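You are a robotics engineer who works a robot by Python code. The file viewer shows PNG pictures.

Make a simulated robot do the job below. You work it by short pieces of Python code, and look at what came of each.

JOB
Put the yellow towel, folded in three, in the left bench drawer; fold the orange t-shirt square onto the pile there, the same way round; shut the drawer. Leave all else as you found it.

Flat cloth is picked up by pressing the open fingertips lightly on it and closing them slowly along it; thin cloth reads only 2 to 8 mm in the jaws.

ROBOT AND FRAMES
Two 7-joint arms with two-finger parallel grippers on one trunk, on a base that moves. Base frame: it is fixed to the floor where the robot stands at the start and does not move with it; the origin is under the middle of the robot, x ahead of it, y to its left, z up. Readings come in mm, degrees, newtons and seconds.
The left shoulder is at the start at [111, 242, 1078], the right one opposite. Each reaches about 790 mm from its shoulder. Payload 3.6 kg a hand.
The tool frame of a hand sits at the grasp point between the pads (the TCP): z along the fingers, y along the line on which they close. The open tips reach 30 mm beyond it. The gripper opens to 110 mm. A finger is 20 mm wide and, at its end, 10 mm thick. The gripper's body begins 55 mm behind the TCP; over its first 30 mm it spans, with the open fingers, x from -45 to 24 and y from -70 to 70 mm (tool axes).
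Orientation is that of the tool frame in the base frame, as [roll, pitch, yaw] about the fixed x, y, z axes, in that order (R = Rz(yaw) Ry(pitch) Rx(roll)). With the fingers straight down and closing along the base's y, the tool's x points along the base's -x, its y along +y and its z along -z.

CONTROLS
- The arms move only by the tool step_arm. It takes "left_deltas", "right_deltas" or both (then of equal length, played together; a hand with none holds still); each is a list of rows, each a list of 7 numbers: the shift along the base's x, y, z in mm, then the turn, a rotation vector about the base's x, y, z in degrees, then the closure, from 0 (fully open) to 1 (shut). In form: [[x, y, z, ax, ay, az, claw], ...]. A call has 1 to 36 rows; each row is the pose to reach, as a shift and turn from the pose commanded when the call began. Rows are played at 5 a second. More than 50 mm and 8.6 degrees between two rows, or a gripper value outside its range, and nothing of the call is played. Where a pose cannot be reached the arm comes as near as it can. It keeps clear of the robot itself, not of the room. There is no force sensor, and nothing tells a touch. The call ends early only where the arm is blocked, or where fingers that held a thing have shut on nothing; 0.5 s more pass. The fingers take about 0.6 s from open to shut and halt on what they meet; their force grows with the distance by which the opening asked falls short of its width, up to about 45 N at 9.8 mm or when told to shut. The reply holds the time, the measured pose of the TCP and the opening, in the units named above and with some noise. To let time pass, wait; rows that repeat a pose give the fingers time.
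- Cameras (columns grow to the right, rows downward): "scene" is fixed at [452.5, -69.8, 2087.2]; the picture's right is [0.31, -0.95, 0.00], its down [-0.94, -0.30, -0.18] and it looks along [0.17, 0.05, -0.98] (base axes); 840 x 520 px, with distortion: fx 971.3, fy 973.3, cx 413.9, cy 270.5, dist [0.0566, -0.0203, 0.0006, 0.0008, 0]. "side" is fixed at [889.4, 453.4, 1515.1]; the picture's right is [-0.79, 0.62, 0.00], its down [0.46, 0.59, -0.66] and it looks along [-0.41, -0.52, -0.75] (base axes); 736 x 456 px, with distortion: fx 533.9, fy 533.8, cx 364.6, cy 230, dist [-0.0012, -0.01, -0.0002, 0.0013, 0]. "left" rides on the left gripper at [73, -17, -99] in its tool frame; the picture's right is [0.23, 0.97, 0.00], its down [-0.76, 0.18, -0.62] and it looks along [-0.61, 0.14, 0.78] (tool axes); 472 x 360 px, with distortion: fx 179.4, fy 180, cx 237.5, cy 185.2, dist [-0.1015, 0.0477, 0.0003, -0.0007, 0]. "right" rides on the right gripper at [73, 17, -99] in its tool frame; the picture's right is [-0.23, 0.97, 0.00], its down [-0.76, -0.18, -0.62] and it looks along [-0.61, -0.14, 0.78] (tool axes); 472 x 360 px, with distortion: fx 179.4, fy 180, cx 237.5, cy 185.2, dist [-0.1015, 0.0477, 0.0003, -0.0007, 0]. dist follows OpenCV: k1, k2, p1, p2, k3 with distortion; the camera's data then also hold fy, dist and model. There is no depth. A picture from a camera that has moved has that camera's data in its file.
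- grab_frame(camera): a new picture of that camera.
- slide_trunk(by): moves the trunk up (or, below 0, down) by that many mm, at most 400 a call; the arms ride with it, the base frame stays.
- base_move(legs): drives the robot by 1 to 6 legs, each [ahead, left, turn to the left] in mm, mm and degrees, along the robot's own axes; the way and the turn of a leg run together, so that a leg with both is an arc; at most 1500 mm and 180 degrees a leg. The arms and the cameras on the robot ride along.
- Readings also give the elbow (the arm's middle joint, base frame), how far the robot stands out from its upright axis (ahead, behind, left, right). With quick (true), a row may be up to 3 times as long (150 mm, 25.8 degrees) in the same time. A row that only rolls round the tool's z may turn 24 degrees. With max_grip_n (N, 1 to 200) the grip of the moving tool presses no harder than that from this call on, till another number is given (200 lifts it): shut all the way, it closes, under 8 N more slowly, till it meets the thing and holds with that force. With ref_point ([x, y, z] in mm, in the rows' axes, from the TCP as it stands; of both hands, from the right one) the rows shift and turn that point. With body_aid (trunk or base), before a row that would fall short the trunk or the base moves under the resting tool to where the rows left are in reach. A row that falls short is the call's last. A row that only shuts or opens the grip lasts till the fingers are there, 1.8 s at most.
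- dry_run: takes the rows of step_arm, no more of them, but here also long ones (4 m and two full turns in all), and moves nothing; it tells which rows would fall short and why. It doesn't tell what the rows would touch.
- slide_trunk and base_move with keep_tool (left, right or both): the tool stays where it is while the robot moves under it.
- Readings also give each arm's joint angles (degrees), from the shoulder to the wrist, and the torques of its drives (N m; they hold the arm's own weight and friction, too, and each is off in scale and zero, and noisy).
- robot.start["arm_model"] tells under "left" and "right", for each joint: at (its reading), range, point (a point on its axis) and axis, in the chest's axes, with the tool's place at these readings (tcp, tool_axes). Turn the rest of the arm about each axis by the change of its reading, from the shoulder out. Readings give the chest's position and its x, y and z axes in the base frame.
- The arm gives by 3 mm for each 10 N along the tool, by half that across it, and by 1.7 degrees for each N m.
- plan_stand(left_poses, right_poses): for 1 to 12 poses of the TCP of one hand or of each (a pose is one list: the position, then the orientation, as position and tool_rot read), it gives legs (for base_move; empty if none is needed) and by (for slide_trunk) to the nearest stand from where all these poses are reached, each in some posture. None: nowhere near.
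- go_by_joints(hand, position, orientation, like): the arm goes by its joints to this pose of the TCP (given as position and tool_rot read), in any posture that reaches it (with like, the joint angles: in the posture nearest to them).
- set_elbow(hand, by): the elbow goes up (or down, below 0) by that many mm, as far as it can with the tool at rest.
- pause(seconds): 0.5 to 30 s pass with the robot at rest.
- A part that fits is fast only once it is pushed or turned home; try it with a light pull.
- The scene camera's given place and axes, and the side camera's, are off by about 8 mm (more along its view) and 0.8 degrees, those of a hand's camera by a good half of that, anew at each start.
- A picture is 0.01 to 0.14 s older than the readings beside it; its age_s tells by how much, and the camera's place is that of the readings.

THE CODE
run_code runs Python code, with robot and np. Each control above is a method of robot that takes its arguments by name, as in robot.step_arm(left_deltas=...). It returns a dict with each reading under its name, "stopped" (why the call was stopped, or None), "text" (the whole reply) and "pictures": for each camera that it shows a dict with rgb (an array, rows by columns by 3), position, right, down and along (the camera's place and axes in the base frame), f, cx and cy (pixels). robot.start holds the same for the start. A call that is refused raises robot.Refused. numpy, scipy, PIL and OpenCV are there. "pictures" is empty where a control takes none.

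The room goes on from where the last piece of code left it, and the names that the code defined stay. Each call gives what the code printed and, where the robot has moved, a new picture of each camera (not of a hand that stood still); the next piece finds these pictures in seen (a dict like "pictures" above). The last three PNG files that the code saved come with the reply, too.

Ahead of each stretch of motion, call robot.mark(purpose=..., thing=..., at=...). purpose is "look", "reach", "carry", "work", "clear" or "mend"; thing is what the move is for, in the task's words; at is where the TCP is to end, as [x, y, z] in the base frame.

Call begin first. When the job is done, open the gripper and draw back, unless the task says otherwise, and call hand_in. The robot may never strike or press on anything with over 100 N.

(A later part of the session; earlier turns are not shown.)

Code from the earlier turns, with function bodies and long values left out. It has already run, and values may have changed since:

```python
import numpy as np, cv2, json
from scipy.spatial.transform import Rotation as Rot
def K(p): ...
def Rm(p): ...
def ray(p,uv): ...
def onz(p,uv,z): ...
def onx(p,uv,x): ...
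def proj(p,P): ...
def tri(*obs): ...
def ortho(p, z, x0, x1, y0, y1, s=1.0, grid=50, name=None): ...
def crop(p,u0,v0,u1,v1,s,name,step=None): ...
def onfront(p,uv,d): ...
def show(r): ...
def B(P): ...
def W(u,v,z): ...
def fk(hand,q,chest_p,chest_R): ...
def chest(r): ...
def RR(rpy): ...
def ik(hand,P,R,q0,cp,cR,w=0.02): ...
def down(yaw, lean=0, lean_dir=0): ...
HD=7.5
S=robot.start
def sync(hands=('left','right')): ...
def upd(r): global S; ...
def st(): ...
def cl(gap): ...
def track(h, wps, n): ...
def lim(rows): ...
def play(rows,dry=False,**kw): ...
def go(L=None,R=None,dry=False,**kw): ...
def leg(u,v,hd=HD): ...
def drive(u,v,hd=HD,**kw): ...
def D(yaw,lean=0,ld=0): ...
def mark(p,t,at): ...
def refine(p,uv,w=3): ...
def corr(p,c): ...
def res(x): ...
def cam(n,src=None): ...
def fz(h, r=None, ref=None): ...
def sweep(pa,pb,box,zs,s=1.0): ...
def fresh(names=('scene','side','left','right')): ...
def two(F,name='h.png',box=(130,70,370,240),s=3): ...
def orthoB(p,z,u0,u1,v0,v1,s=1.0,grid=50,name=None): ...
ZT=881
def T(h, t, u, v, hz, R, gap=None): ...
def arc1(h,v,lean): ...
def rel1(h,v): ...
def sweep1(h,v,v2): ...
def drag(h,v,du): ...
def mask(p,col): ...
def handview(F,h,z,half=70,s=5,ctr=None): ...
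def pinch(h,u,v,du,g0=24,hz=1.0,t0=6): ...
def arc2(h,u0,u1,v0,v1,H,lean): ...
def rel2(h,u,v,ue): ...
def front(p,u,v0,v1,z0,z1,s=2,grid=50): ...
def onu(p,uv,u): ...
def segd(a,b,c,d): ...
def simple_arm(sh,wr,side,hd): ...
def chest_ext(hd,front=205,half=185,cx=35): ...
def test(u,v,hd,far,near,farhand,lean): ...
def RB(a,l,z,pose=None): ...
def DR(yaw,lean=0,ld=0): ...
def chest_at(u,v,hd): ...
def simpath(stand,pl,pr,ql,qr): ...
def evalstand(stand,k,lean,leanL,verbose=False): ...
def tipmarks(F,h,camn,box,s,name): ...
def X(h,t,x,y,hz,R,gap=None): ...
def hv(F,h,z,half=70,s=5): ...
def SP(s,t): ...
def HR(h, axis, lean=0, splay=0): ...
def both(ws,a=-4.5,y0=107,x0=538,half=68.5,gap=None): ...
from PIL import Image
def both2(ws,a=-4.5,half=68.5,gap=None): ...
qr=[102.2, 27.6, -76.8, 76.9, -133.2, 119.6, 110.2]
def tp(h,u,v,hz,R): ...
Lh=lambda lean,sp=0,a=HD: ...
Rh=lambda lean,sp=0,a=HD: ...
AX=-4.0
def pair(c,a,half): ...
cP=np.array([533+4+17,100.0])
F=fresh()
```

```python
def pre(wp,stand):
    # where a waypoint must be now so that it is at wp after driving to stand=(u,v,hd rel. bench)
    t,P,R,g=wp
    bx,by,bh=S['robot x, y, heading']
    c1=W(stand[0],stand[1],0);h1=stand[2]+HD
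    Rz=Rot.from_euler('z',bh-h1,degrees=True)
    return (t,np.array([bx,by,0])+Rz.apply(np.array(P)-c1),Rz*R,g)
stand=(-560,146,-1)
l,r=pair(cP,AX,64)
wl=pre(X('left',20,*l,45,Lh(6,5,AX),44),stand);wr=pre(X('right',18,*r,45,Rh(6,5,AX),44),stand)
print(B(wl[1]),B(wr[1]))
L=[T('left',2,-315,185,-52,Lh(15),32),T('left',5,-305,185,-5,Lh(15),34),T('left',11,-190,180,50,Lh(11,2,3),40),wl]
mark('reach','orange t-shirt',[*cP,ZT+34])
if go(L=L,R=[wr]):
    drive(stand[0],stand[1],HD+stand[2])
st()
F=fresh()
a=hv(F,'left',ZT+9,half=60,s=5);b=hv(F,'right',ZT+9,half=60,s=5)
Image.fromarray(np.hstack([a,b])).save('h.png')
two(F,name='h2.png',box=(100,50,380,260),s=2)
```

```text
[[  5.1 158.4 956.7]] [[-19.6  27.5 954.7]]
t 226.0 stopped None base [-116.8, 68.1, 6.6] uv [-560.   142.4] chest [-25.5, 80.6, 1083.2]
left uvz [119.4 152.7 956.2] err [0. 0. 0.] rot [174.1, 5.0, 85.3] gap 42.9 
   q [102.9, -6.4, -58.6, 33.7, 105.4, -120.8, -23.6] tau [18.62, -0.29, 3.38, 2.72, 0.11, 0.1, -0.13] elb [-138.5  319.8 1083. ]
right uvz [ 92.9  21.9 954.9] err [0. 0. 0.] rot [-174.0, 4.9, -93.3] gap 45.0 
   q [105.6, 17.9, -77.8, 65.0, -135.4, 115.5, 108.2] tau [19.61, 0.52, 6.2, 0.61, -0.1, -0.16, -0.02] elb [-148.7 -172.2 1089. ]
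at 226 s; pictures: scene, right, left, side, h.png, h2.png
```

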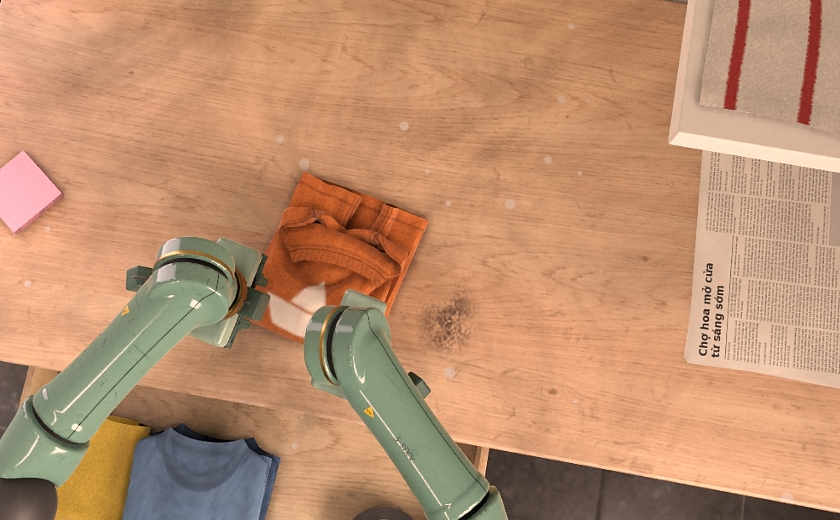

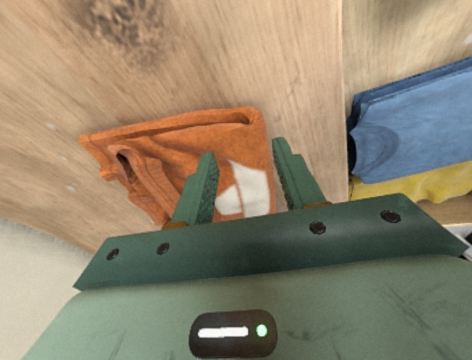

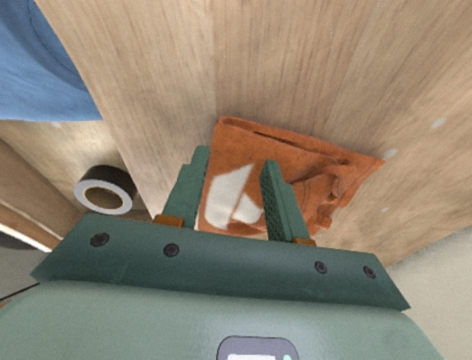

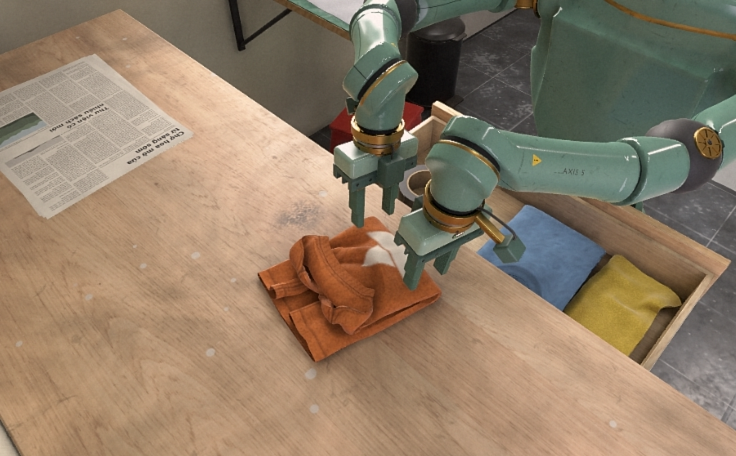

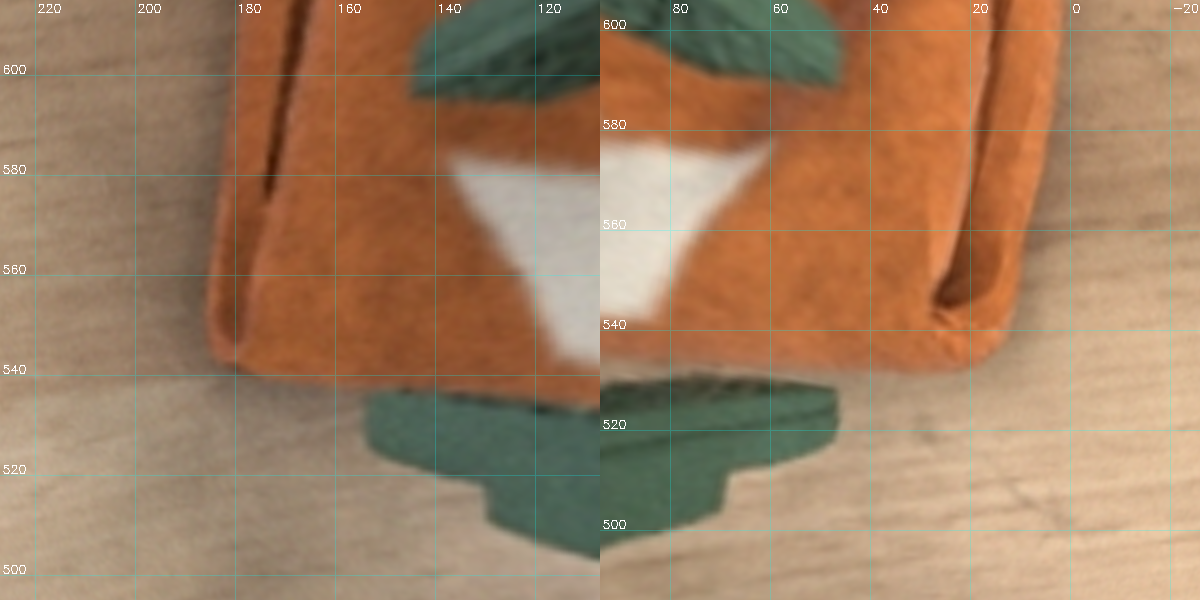

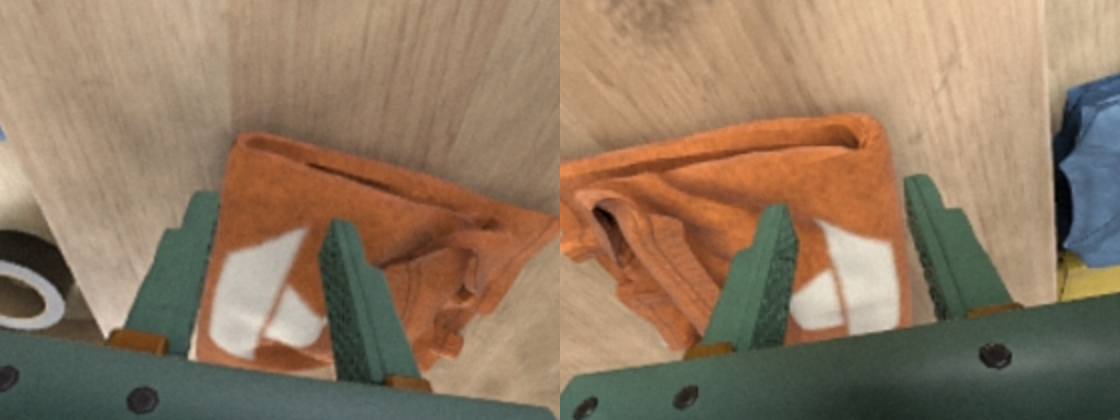

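```python
S0=dict(S)
pL=np.array([556.5,162.0]);pR=np.array([550.5,37.0]);AX=-3.5
mark('reach','orange t-shirt',[553,100,ZT+35])
go(L=[X('left',3,*pL,20,Lh(6,5,AX),43),X('left',7,*pL,5,Lh(6,5,AX),43)],R=[X('right',3,*pR,20,Rh(6,5,AX),45),X('right',7,*pR,5,Rh(6,5,AX),45)])
st()
print(fz('left',ref=S0),fz('right',ref=S0))
F=fresh()
two(F,name='h2.png',box=(130,70,370,240),s=3)
```

```text
t 227.7 stopped None base [-117.0, 68.1, 6.6] uv [-560.2  142.4] chest [-26.1, 80.6, 1083.1]
left uvz [116.4 151.1 918.2] err [-0.8  0.2  1.5] rot [174.0, 5.1, 85.8] gap 42.9 
   q [98.1, -4.9, -59.7, 37.8, 101.9, -116.9, -23.6] tau [17.43, -0.91, 3.78, 2.32, 0.06, 0.1, -0.17] elb [-138.5  328.1 1056.8]
right uvz [ 93.4  22.1 916.2] err [-0.5 -0.5  1.5] rot [-173.8, 4.9, -93.3] gap 45.0 
   q [101.1, 18.3, -77.7, 66.1, -136.5, 111.3, 110.6] tau [18.36, 0.17, 5.82, 0.62, -0.02, -0.08, -0.07] elb [-149.  -173.9 1065.1]
[-0.8  1.1  2.1] [ 0.1 -0.7  2.1]
at 228 s; pictures: scene, right, left, side, h2.png
```

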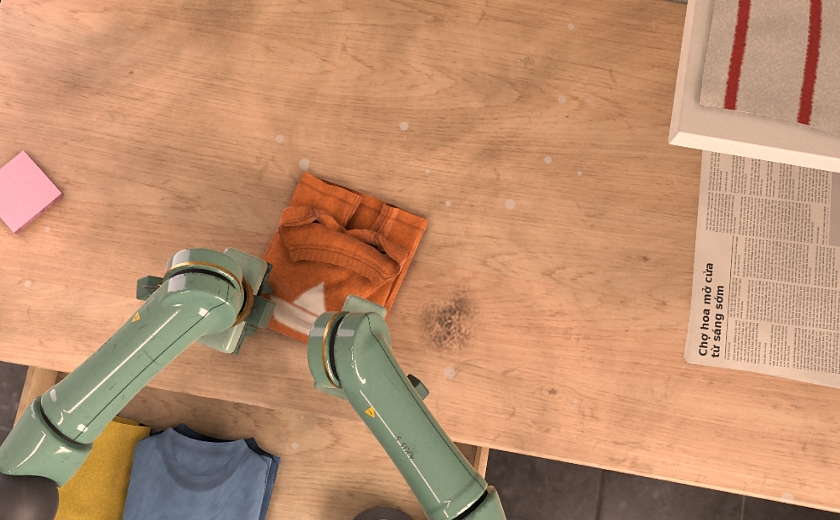

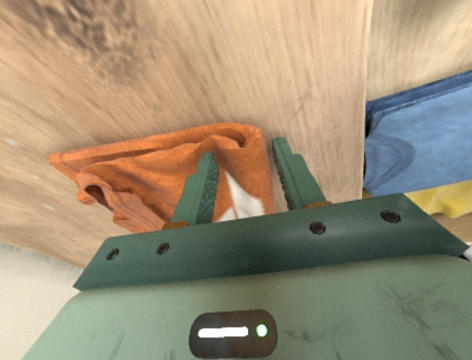

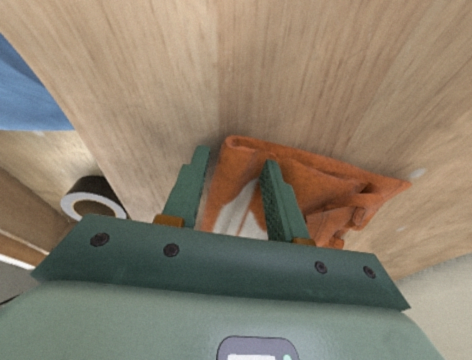

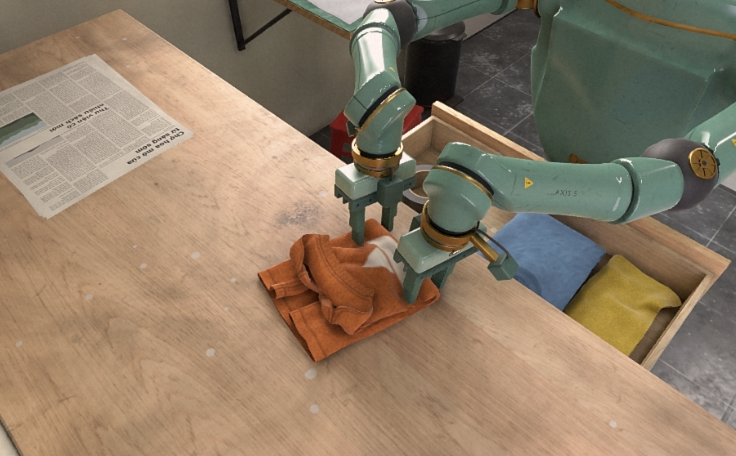

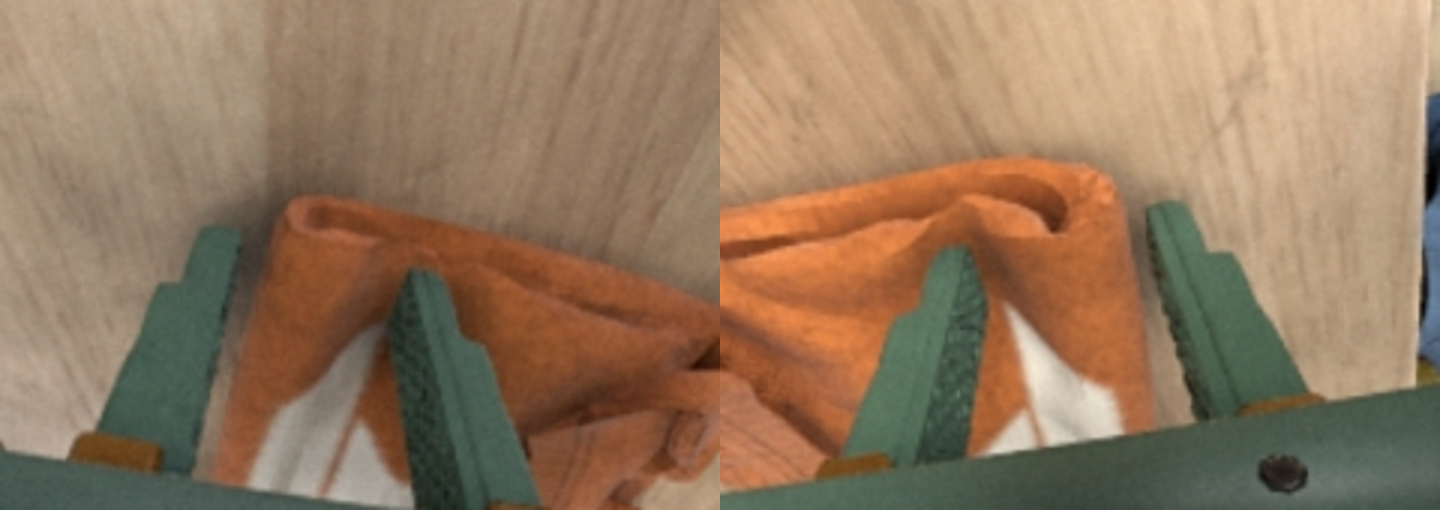

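```python
ax=np.array([np.cos(np.radians(AX)),np.sin(np.radians(AX))])
mark('reach','orange t-shirt',[562,100,ZT+33])
go(L=[X('left',1,*pL,3.2,Lh(6,5,AX),43),X('left',8,*(pL+9*ax),3.2,Lh(6,5,AX),10),X('left',11,*(pL+9*ax),3.5,Lh(6,5,AX),0)],
   R=[X('right',1,*pR,3.2,Rh(6,5,AX),45),X('right',8,*(pR+9*ax),3.2,Rh(6,5,AX),10),X('right',11,*(pR+9*ax),3.5,Rh(6,5,AX),0)])
st()
print(fz('left',ref=S0),fz('right',ref=S0))
F=fresh()
two(F,name='h2.png',box=(130,70,370,240),s=3)
```

```text
t 235.8 stopped None base [-117.0, 68.1, 6.6] uv [-560.2  142.4] chest [-26.6, 80.8, 1083.1]
left uvz [125.2 148.9 918.7] err [-0.8 -0.3  3.5] rot [173.8, 5.0, 85.9] gap 7.0 
   q [100.2, -8.4, -59.4, 29.3, 99.6, -113.7, -29.2] tau [15.77, -0.34, 2.51, 2.25, 0.18, 0.05, -0.14] elb [-141.6  310.1 1068.1]
right uvz [101.8  21.9 916.5] err [-1.1  1.   3.3] rot [-174.0, 5.2, -92.8] gap 8.5 
   q [101.4, 16.9, -77.7, 62.3, -135.9, 110.6, 108.2] tau [16.68, 1.26, 4.29, 0.36, -0.15, 0.17, -0.05] elb [-147.  -167.3 1066.1]
[0.2 0.3 4.9] [1.3 1.8 5. ]
at 236 s; pictures: scene, right, left, side, h2.png
```

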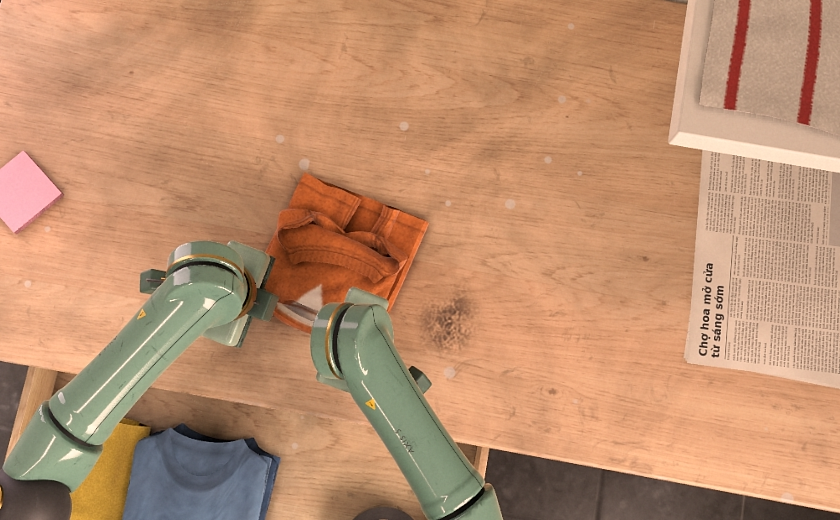

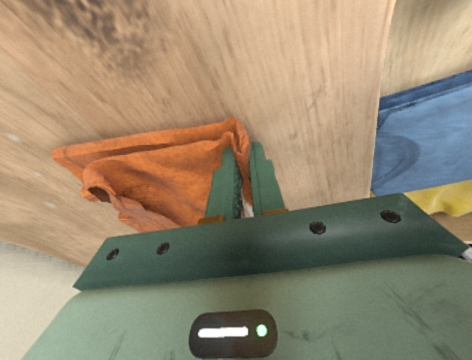

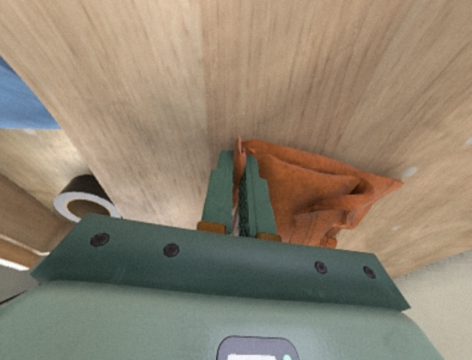

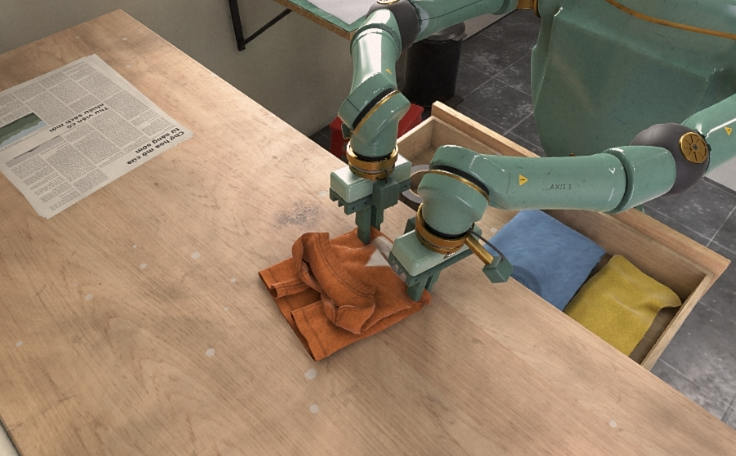

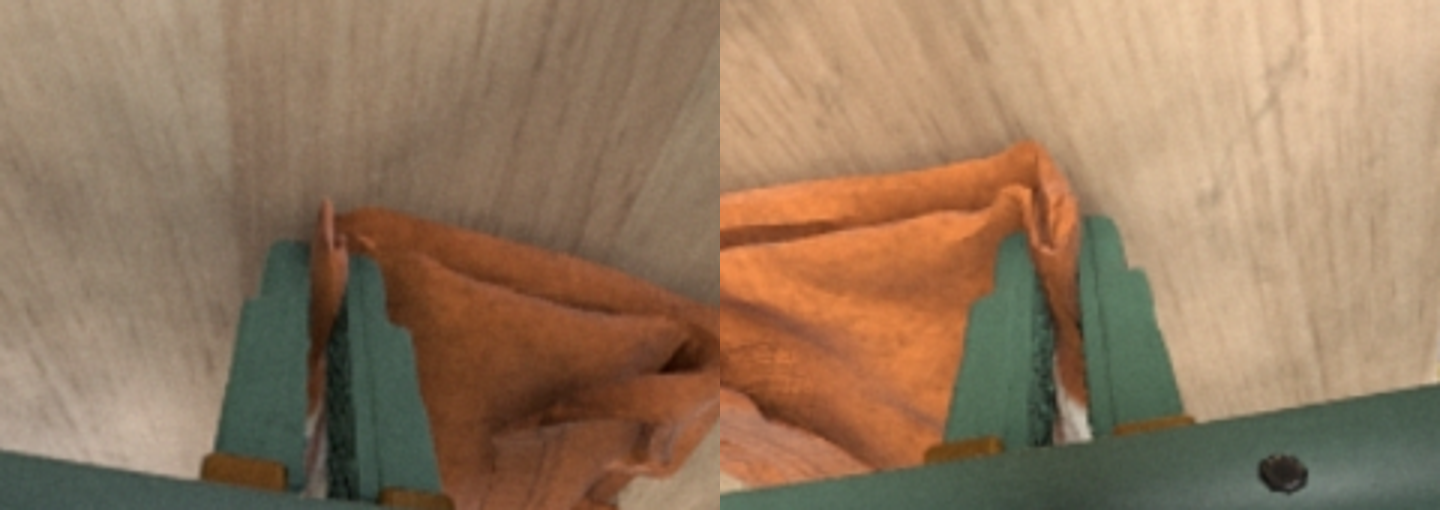

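```python
HALF=float(np.linalg.norm(pL-pR)/2);print(HALF)
def bw(ws,gap=None,half=None):
    L=[];R=[]
    for t,c,hz,a,lean in ws:
        l,r=pair(np.array(c)[:2],a,half or HALF)
        L.append(X('left',t,*l,hz,Lh(lean,5,a),gap));R.append(X('right',t,*r,hz,Rh(lean,5,a),gap))
    return dict(L=L,R=R)
c0=(pL+pR)/2+9*ax
path=bw([(3,c0+[-2,1],35,AX,6),(8,c0+[-12,5],130,AX,6),(14,c0+[-30,14],228,-2,8),(20,W(40,150,0),240,3,8),(27,W(-38,196,0),232,9,8)])
mark('carry','orange t-shirt',W(-245,196,792))
go(**path)
st()
F=fresh()
crop(F['side'],380,0,736,330,3,'sd.png')
two(F,name='h2.png',box=(100,20,400,260),s=2)
```

```text
62.57195857570706
DRY {'left': (20.9, 1.1), 'right': (20.9, 1.1)} left hand would fall short: row 10, 11, 12, 13, 14 (row 10: the arm is stretched; short by 10.0 mm and 0.0 degrees; another posture of the arm reaches the last pose; with body_aid the robot looks for a place from which the rows are in reach)
t 235.8 stopped None base [-117.0, 68.1, 6.6] uv [-560.2  142.4] chest [-26.6, 80.8, 1083.1]
left uvz [125.2 148.9 918.7] err [-0.8 -0.3  3.5] rot [173.8, 5.0, 85.9] gap 7.0 
   q [100.2, -8.4, -59.4, 29.3, 99.6, -113.7, -29.2] tau [15.77, -0.34, 2.51, 2.25, 0.18, 0.05, -0.14] elb [-141.6  310.1 1068.1]
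right uvz [101.8  21.9 916.5] err [-1.1  1.   3.3] rot [-174.0, 5.2, -92.8] gap 8.5 
   q [101.4, 16.9, -77.7, 62.3, -135.9, 110.6, 108.2] tau [16.68, 1.26, 4.29, 0.36, -0.15, 0.17, -0.05] elb [-147.  -167.3 1066.1]
at 236 s; pictures: scene, side, sd.png, h2.png
```

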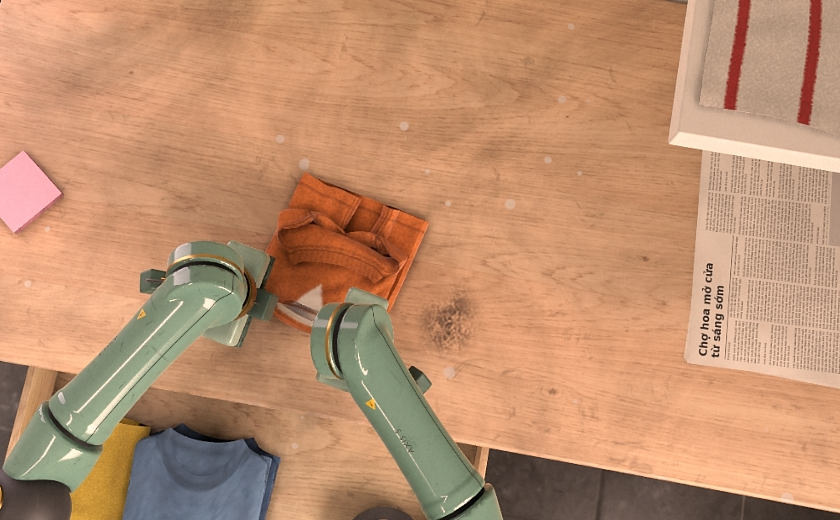

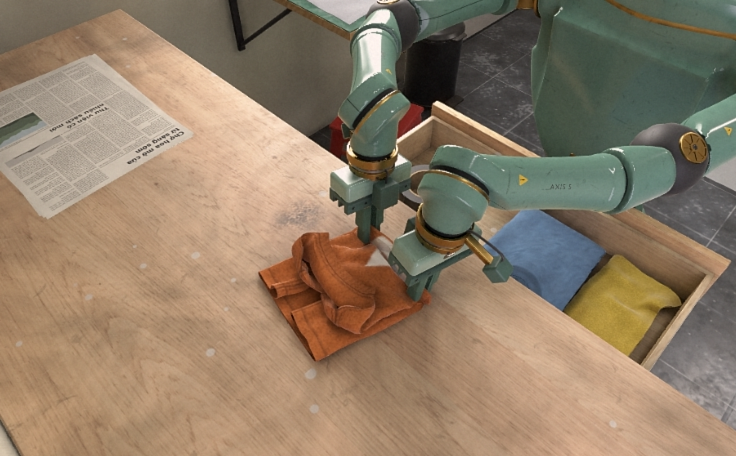

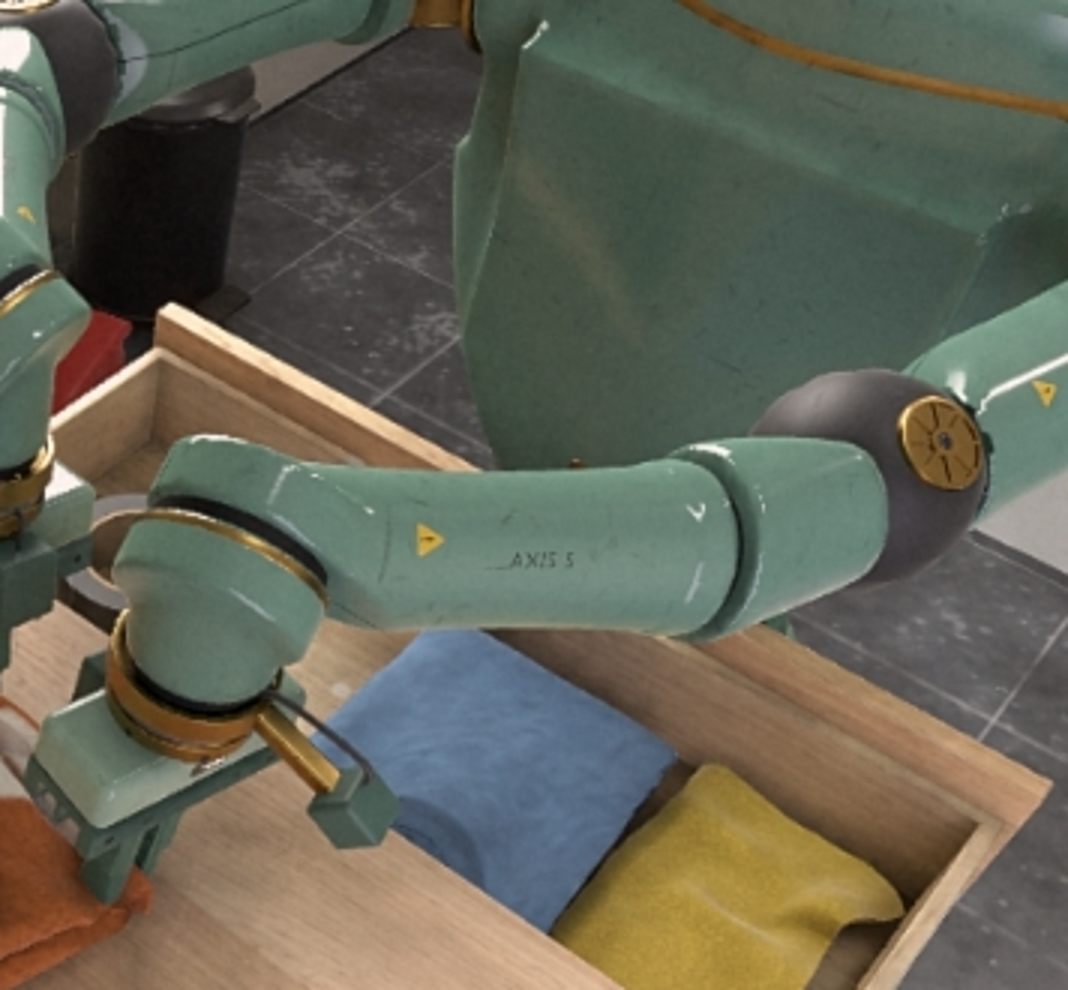

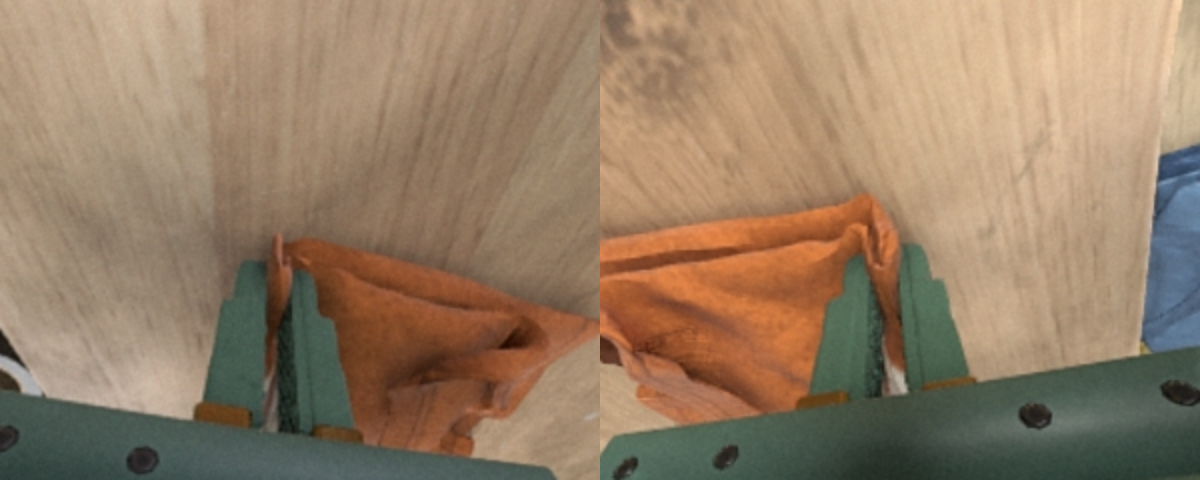

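```python
path=bw([(3,c0+[-5,2],35,AX,7),(8,c0+[-24,12],130,-3,10),(14,c0+[-52,30],225,0,10),(19,W(25,160,0),238,4,8),(25,W(-38,196,0),232,9,8)])
mark('carry','orange t-shirt',W(-245,196,792))
go(**path)
st()
F=fresh()
crop(F['side'],380,0,736,330,3,'sd.png')
two(F,name='h2.png',box=(100,20,400,260),s=2)
```

```text
t 241.3 stopped None base [-117.0, 68.1, 6.6] uv [-560.2  142.4] chest [-25.0, 81.1, 1081.9]
left uvz [ -44.9  261.2 1143.9] err [-1.   0.   0.3] rot [172.1, 4.9, 98.3] gap 6.7 
   q [131.2, 29.7, -78.7, 90.3, 158.4, -133.6, 27.6] tau [13.83, -0.28, 6.34, -1.91, 0.08, -0.05, -0.06] elb [-189.9  510.2 1209.1]
right uvz [ -40.8  131.3 1141.6] err [-0.4  0.6  0. ] rot [-172.2, 4.8, -80.5] gap 8.2 
   q [128.5, 9.6, -74.9, 76.4, -125.9, 133.8, 109.8] tau [16.77, 2.66, 6.11, -2.12, -0.04, -0.07, -0.13] elb [-169.9 -127.9 1208.9]
at 242 s; pictures: scene, right, left, side, sd.png, h2.png
```

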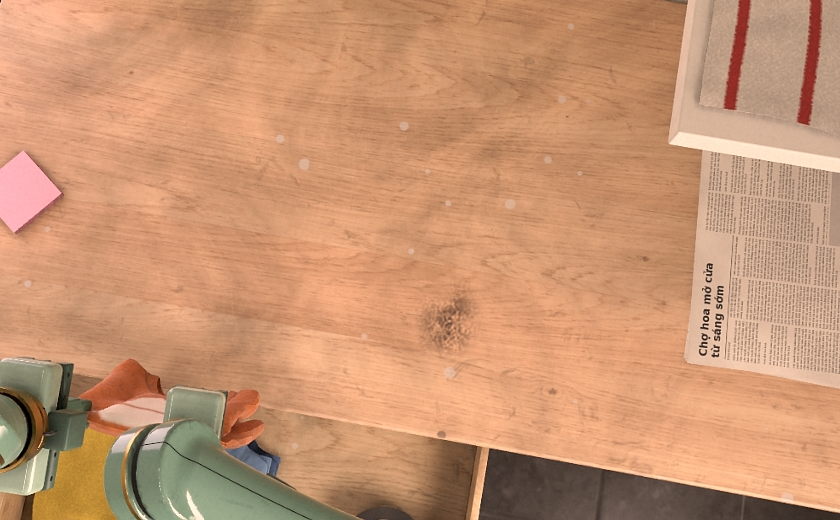

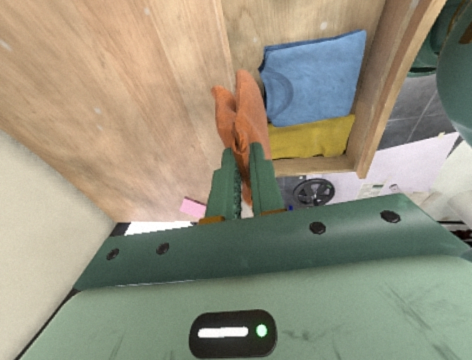

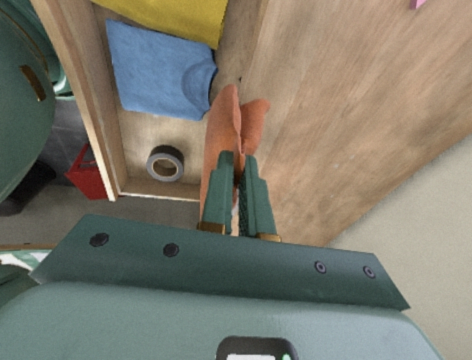

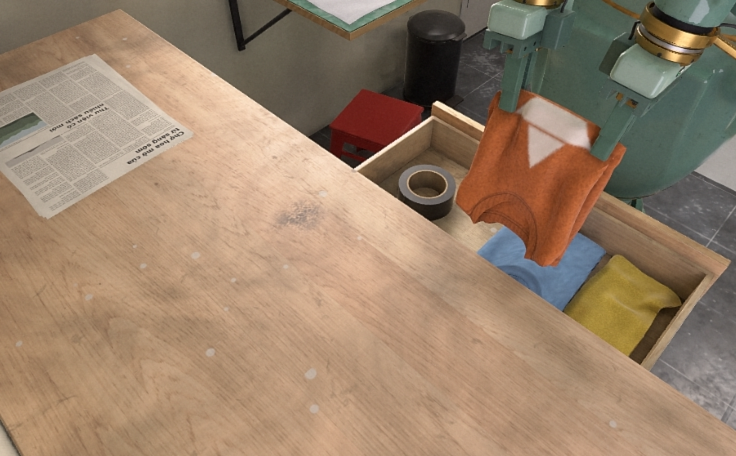

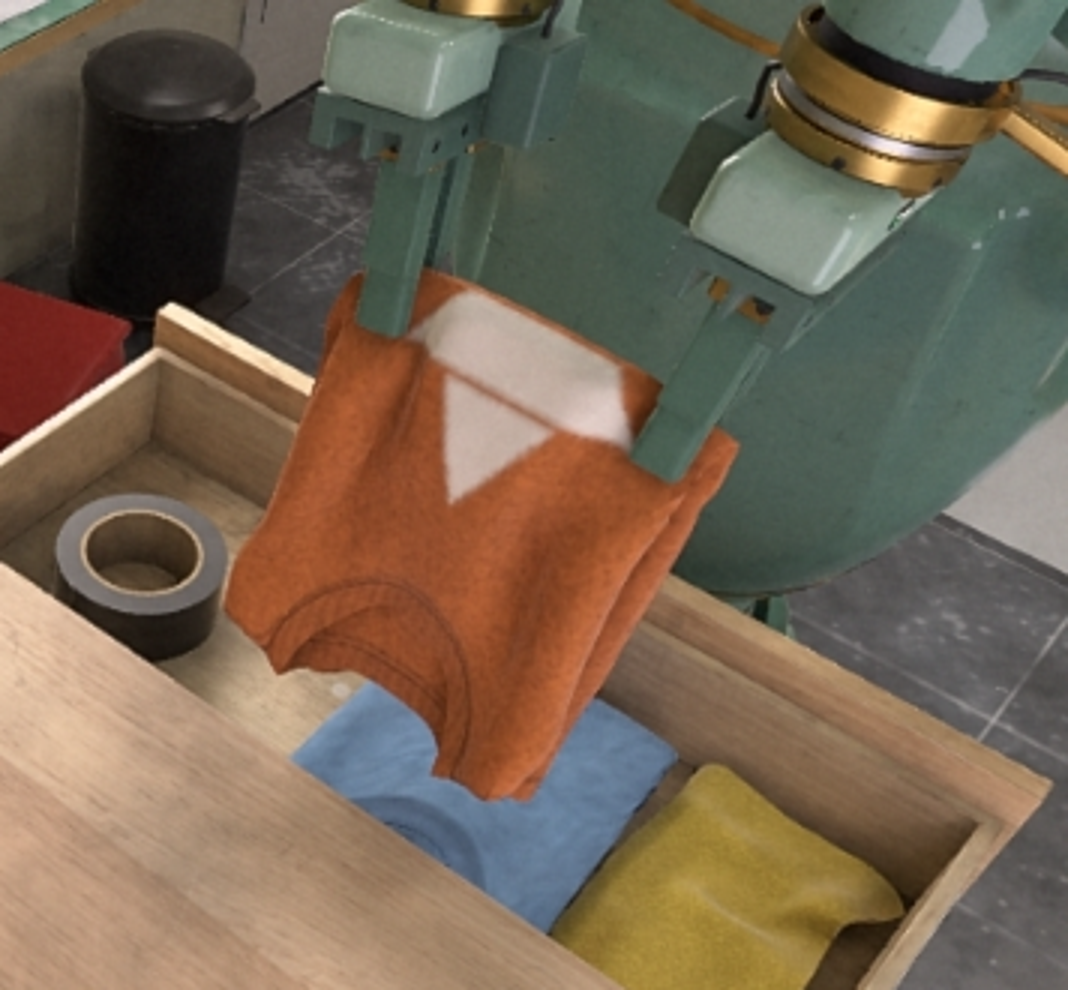

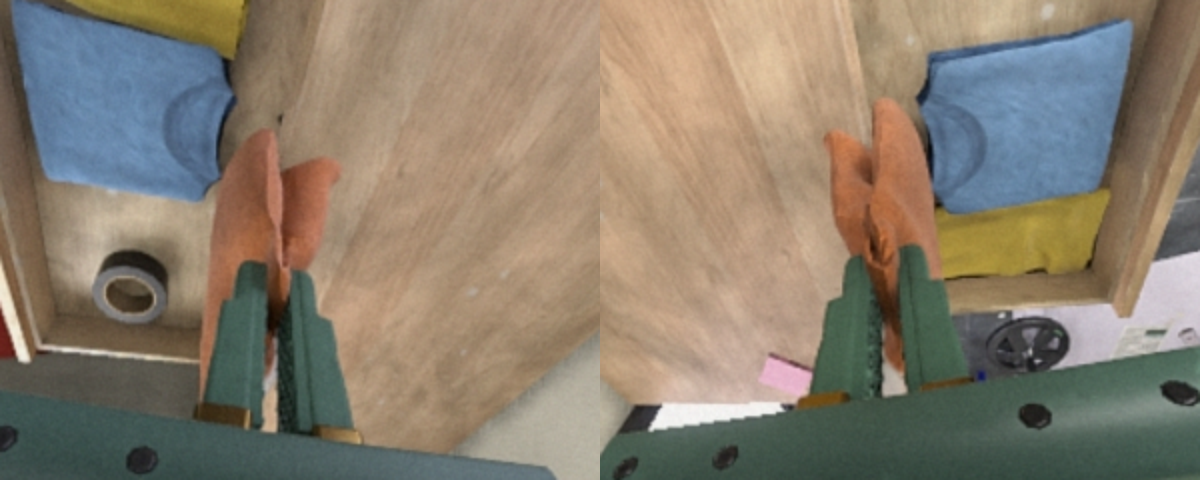

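```python
F=fresh()
def T2(*a):
    r=tri(*a) if False else None
try:
    for nm,obs in [('Lsh',[(F['side'],(543.3,266.7)),(F['left'],(269,102.5)),(F['scene'],(133,359))]),('Lhem',[(F['side'],(556.7,265.7)),(F['left'],(235,85))]),('Rsh',[(F['side'],(455,203.3)),(F['right'],(214,86.5)),(F['scene'],(259,393))]),('Rhem',[(F['right'],(242.5,69)),(F['scene'],(264,424))])]:
        r=tri(obs);print(nm,r,B(r[0]))
except Exception as e: print(e)
a=orthoB(F['left'],755,-330,-20,60,360,2);b=orthoB(F['right'],755,-330,-20,60,360,2)
Image.fromarray(np.hstack([a,b])).save('h.png')
crop(F['scene'],60,330,320,520,4,'sc.png',step=20)
```

```text
too many values to unpack (expected 2)
at 242 s; pictures: h.png, sc.png
```

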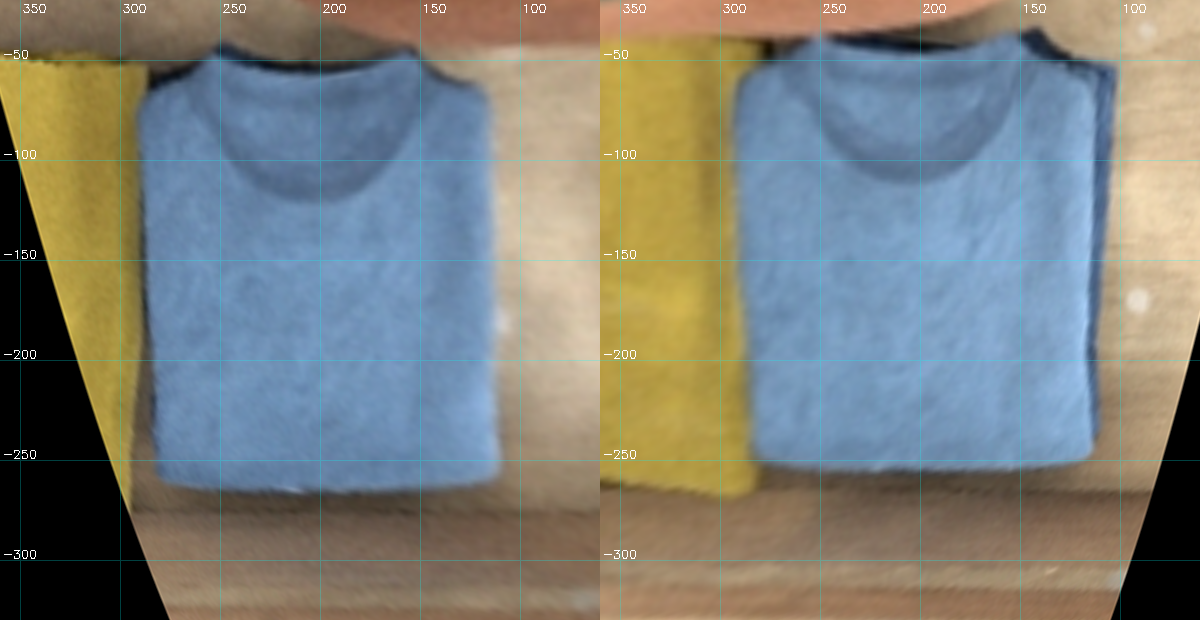

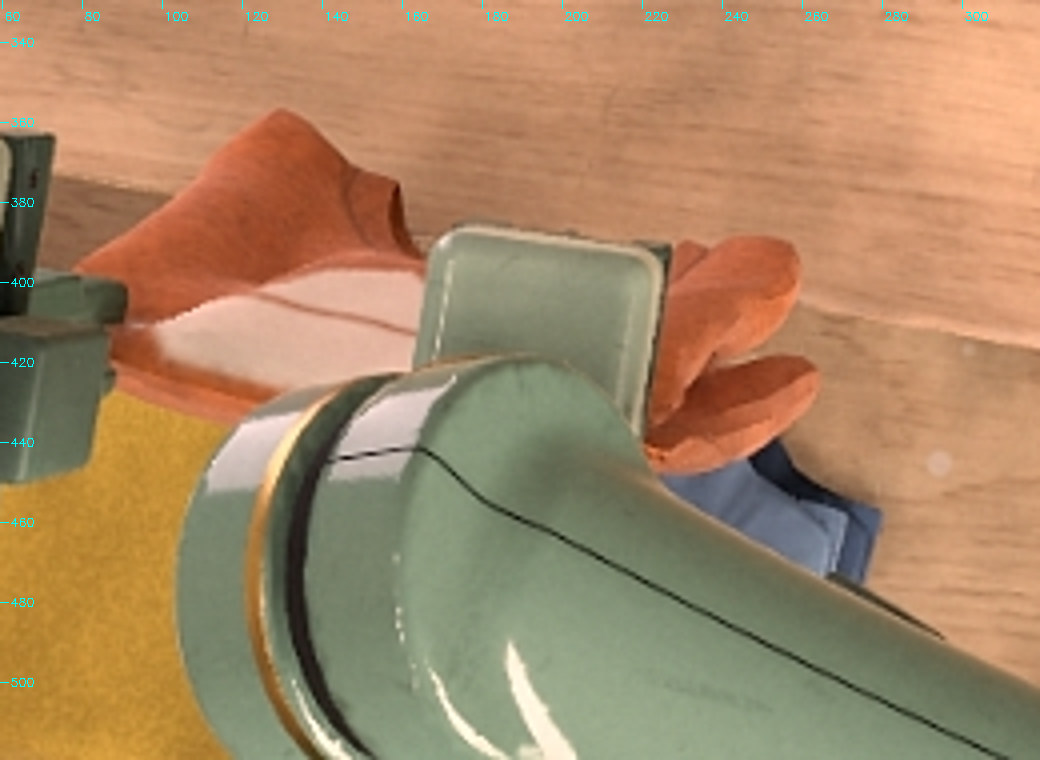

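```python
for nm,obs in [('Lsh',[(F['side'],(543.3,266.7)),(F['left'],(269,102.5)),(F['scene'],(130,357))]),('Lhem',[(F['side'],(556.7,265.7)),(F['left'],(235,85))]),('Rsh',[(F['side'],(455,203.3)),(F['right'],(214,86.5)),(F['scene'],(256,390))]),('Rhem',[(F['right'],(242.5,69)),(F['scene'],(263,421))])]:
    r=tri(*obs);print(nm,r,B(r[0]))
print(B(onz(F['side'],(380+738/3,445/3),1135)) )
lay=bw([(7,W(-58,199,0),110,9,9),(10,W(-68,199,0),74,9,10),(13,W(-98,199,0),42,9,10),(18,W(-148,198,0),-12,9,9)])
go(**lay,dry=True)
lay2=bw([(7,W(-58,199,0),110,9,9),(10,W(-68,199,0),74,9,10),(13,W(-98,199,0),42,9,10),(18,W(-148,198,0),-12,9,9),(23,W(-200,197,0),-70,9,6),(27,W(-232,196,0),-105,9,4),(30,W(-240,196,0),-116,9,3)])
go(**lay2,dry=True)
```

```text
Lsh (array([448.8, 266.4, 963. ]), [0.6, 1.1, 1.5]) [[ 26.6 265.2 963. ]]
Lhem (array([399.3, 261.9, 922.3]), [0.3, 0.3]) [[-23.  267.2 922.3]]
Rsh (array([458.7, 115.7, 964.1]), [0.7, 0.5, 1.1]) [[ 16.8 114.5 964.1]]
Rhem (array([426. , 110. , 885.2]), [0.6, 0.6]) [[-16.4 113.1 885.2]]
[[ -32.2  281.2 1135. ]]
DRY {'left': (23.6, 0.4), 'right': (23.6, 0.4)} every row is in reach
DRY {'left': (23.6, 0.7), 'right': (23.6, 0.7)} left hand would fall short: row 26, 27, 28, 29, 30 (row 26: joint 4 at its end (1 is at the shoulder); short by 12.0 mm and 0.0 degrees; the last pose is in reach with the trunk moved by 50.0 mm; with body_aid the robot looks for a place from which the rows are in reach)
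at 242 s; pictures: scene, side
```

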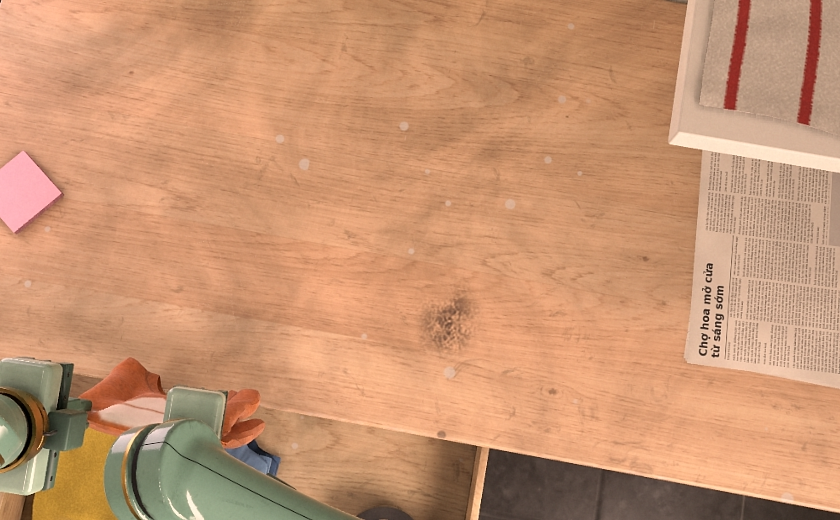

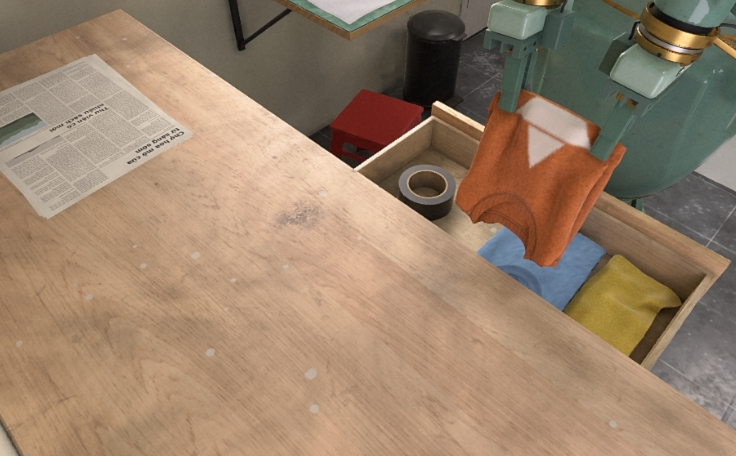

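```python
mark('carry','orange t-shirt',W(-240,198,792))
drive(-596,152,HD-0.9)
st()
lay2=bw([(6,W(-73,206,0),112,9,9),(9,W(-77,206,0),72,9,10),(12,W(-104,205,0),42,9,10),(17,W(-152,203,0),-12,9,9),(22,W(-200,200,0),-70,9,6),(26,W(-232,198,0),-105,9,4),(29,W(-242,198,0),-116,9,3)])
go(**lay2,dry=True)
F=fresh()
crop(F['side'],380,0,736,330,3,'sd.png')
```

```text
t 243.8 stopped None base [-151.5, 71.3, 6.7] uv [-594.   150.1] chest [-61.9, 86.3, 1081.6]
left uvz [ -80.2  271.6 1143.6] err [0. 0. 0.] rot [171.9, 5.0, 98.2] gap 6.7 
   q [131.1, 29.8, -78.5, 90.5, 158.0, -133.5, 27.4] tau [14.29, -0.83, 6.53, -2.3, -0.02, -0.05, -0.05] elb [-225.9  521.  1208. ]
right uvz [ -76.3  141.  1141.8] err [0. 0. 0.] rot [-172.2, 4.8, -80.5] gap 8.2 
   q [128.5, 9.7, -75.0, 76.3, -125.8, 133.9, 109.6] tau [16.82, 2.12, 6.14, -2.0, -0.1, -0.16, -0.08] elb [-205.2 -118.3 1208.9]
DRY {'left': (26.7, 0.7), 'right': (26.8, 0.7)} every row is in reach
at 245 s; pictures: scene, right, left, side, sd.png
```

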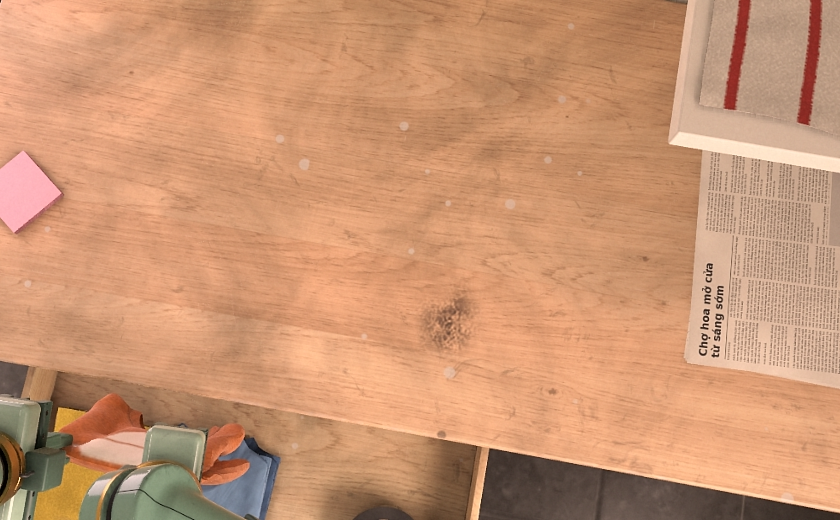

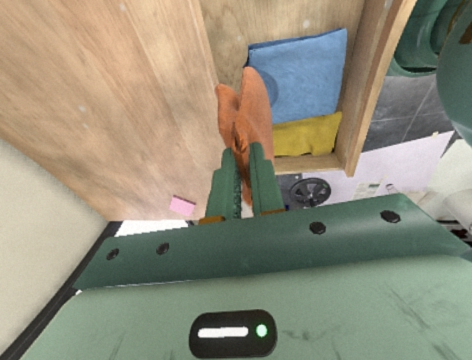

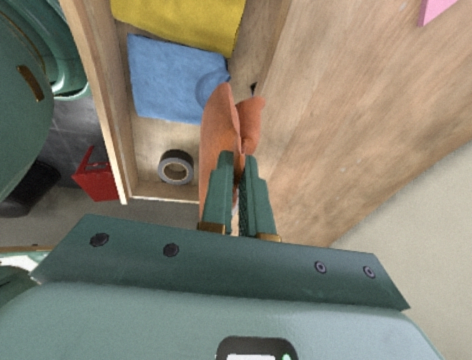

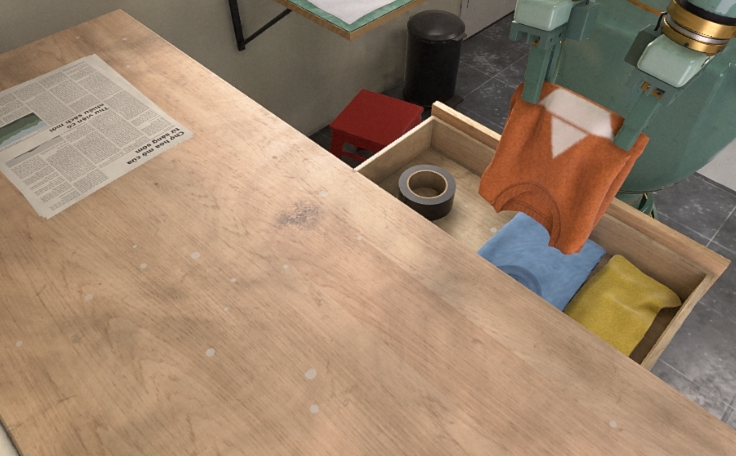

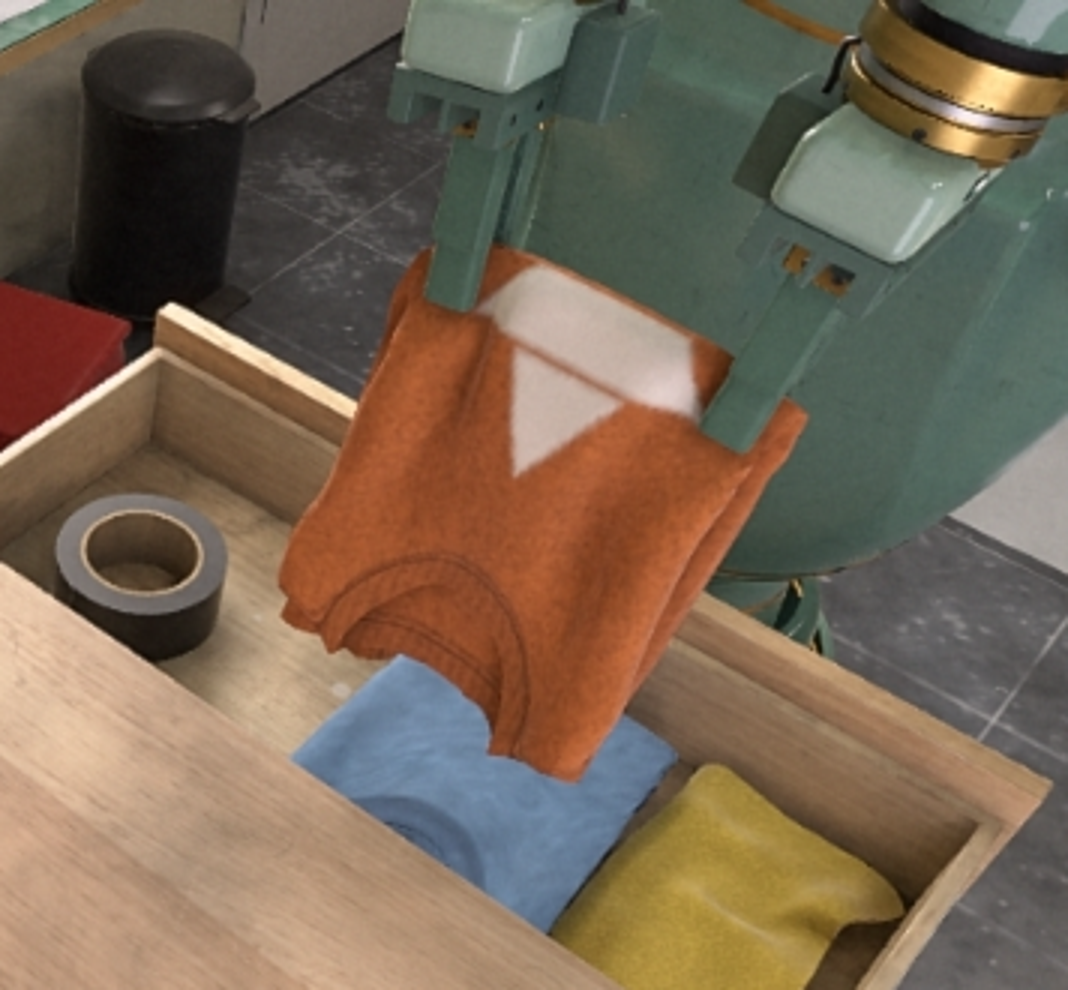

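```python
lay=bw([(7,W(-69,206,0),112,9,9),(10,W(-72,206,0),74,9,10),(13,W(-100,205,0),43,9,10),(18,W(-150,203,0),-10,9,9)])
go(**lay)
st()
F=fresh()
crop(F['side'],430,120,736,380,3.5,'sd.png')
two(F,name='h2.png',box=(100,0,400,240),s=2.0 and 2)
orthoB(F['scene'],765,-180,10,60,360,3,name='sc.png')
```

```text
t 251.2 stopped None base [-151.4, 71.3, 6.7] uv [-593.9  150.1] chest [-62.0, 86.2, 1082.1]
left uvz [-156.   268.2  901.8] err [0.3 0.2 0.3] rot [170.7, 5.0, 98.2] gap 6.7 
   q [96.9, 39.8, -78.9, 128.6, 117.3, -114.3, 36.8] tau [11.68, -0.35, 6.64, 0.17, -0.13, 0.0, -0.11] elb [-221.7  568.8 1047. ]
right uvz [-152.8  137.5  898.8] err [ 0.2 -0.2 -0.7] rot [-171.0, 4.9, -80.4] gap 8.2 
   q [96.5, 18.5, -79.9, 115.5, -142.9, 117.4, 142.6] tau [15.57, 0.33, 7.01, 0.64, -0.09, -0.06, -0.12] elb [-187.1 -164.9 1038. ]
at 251 s; pictures: scene, right, left, side, sd.png, h2.png, sc.png
```

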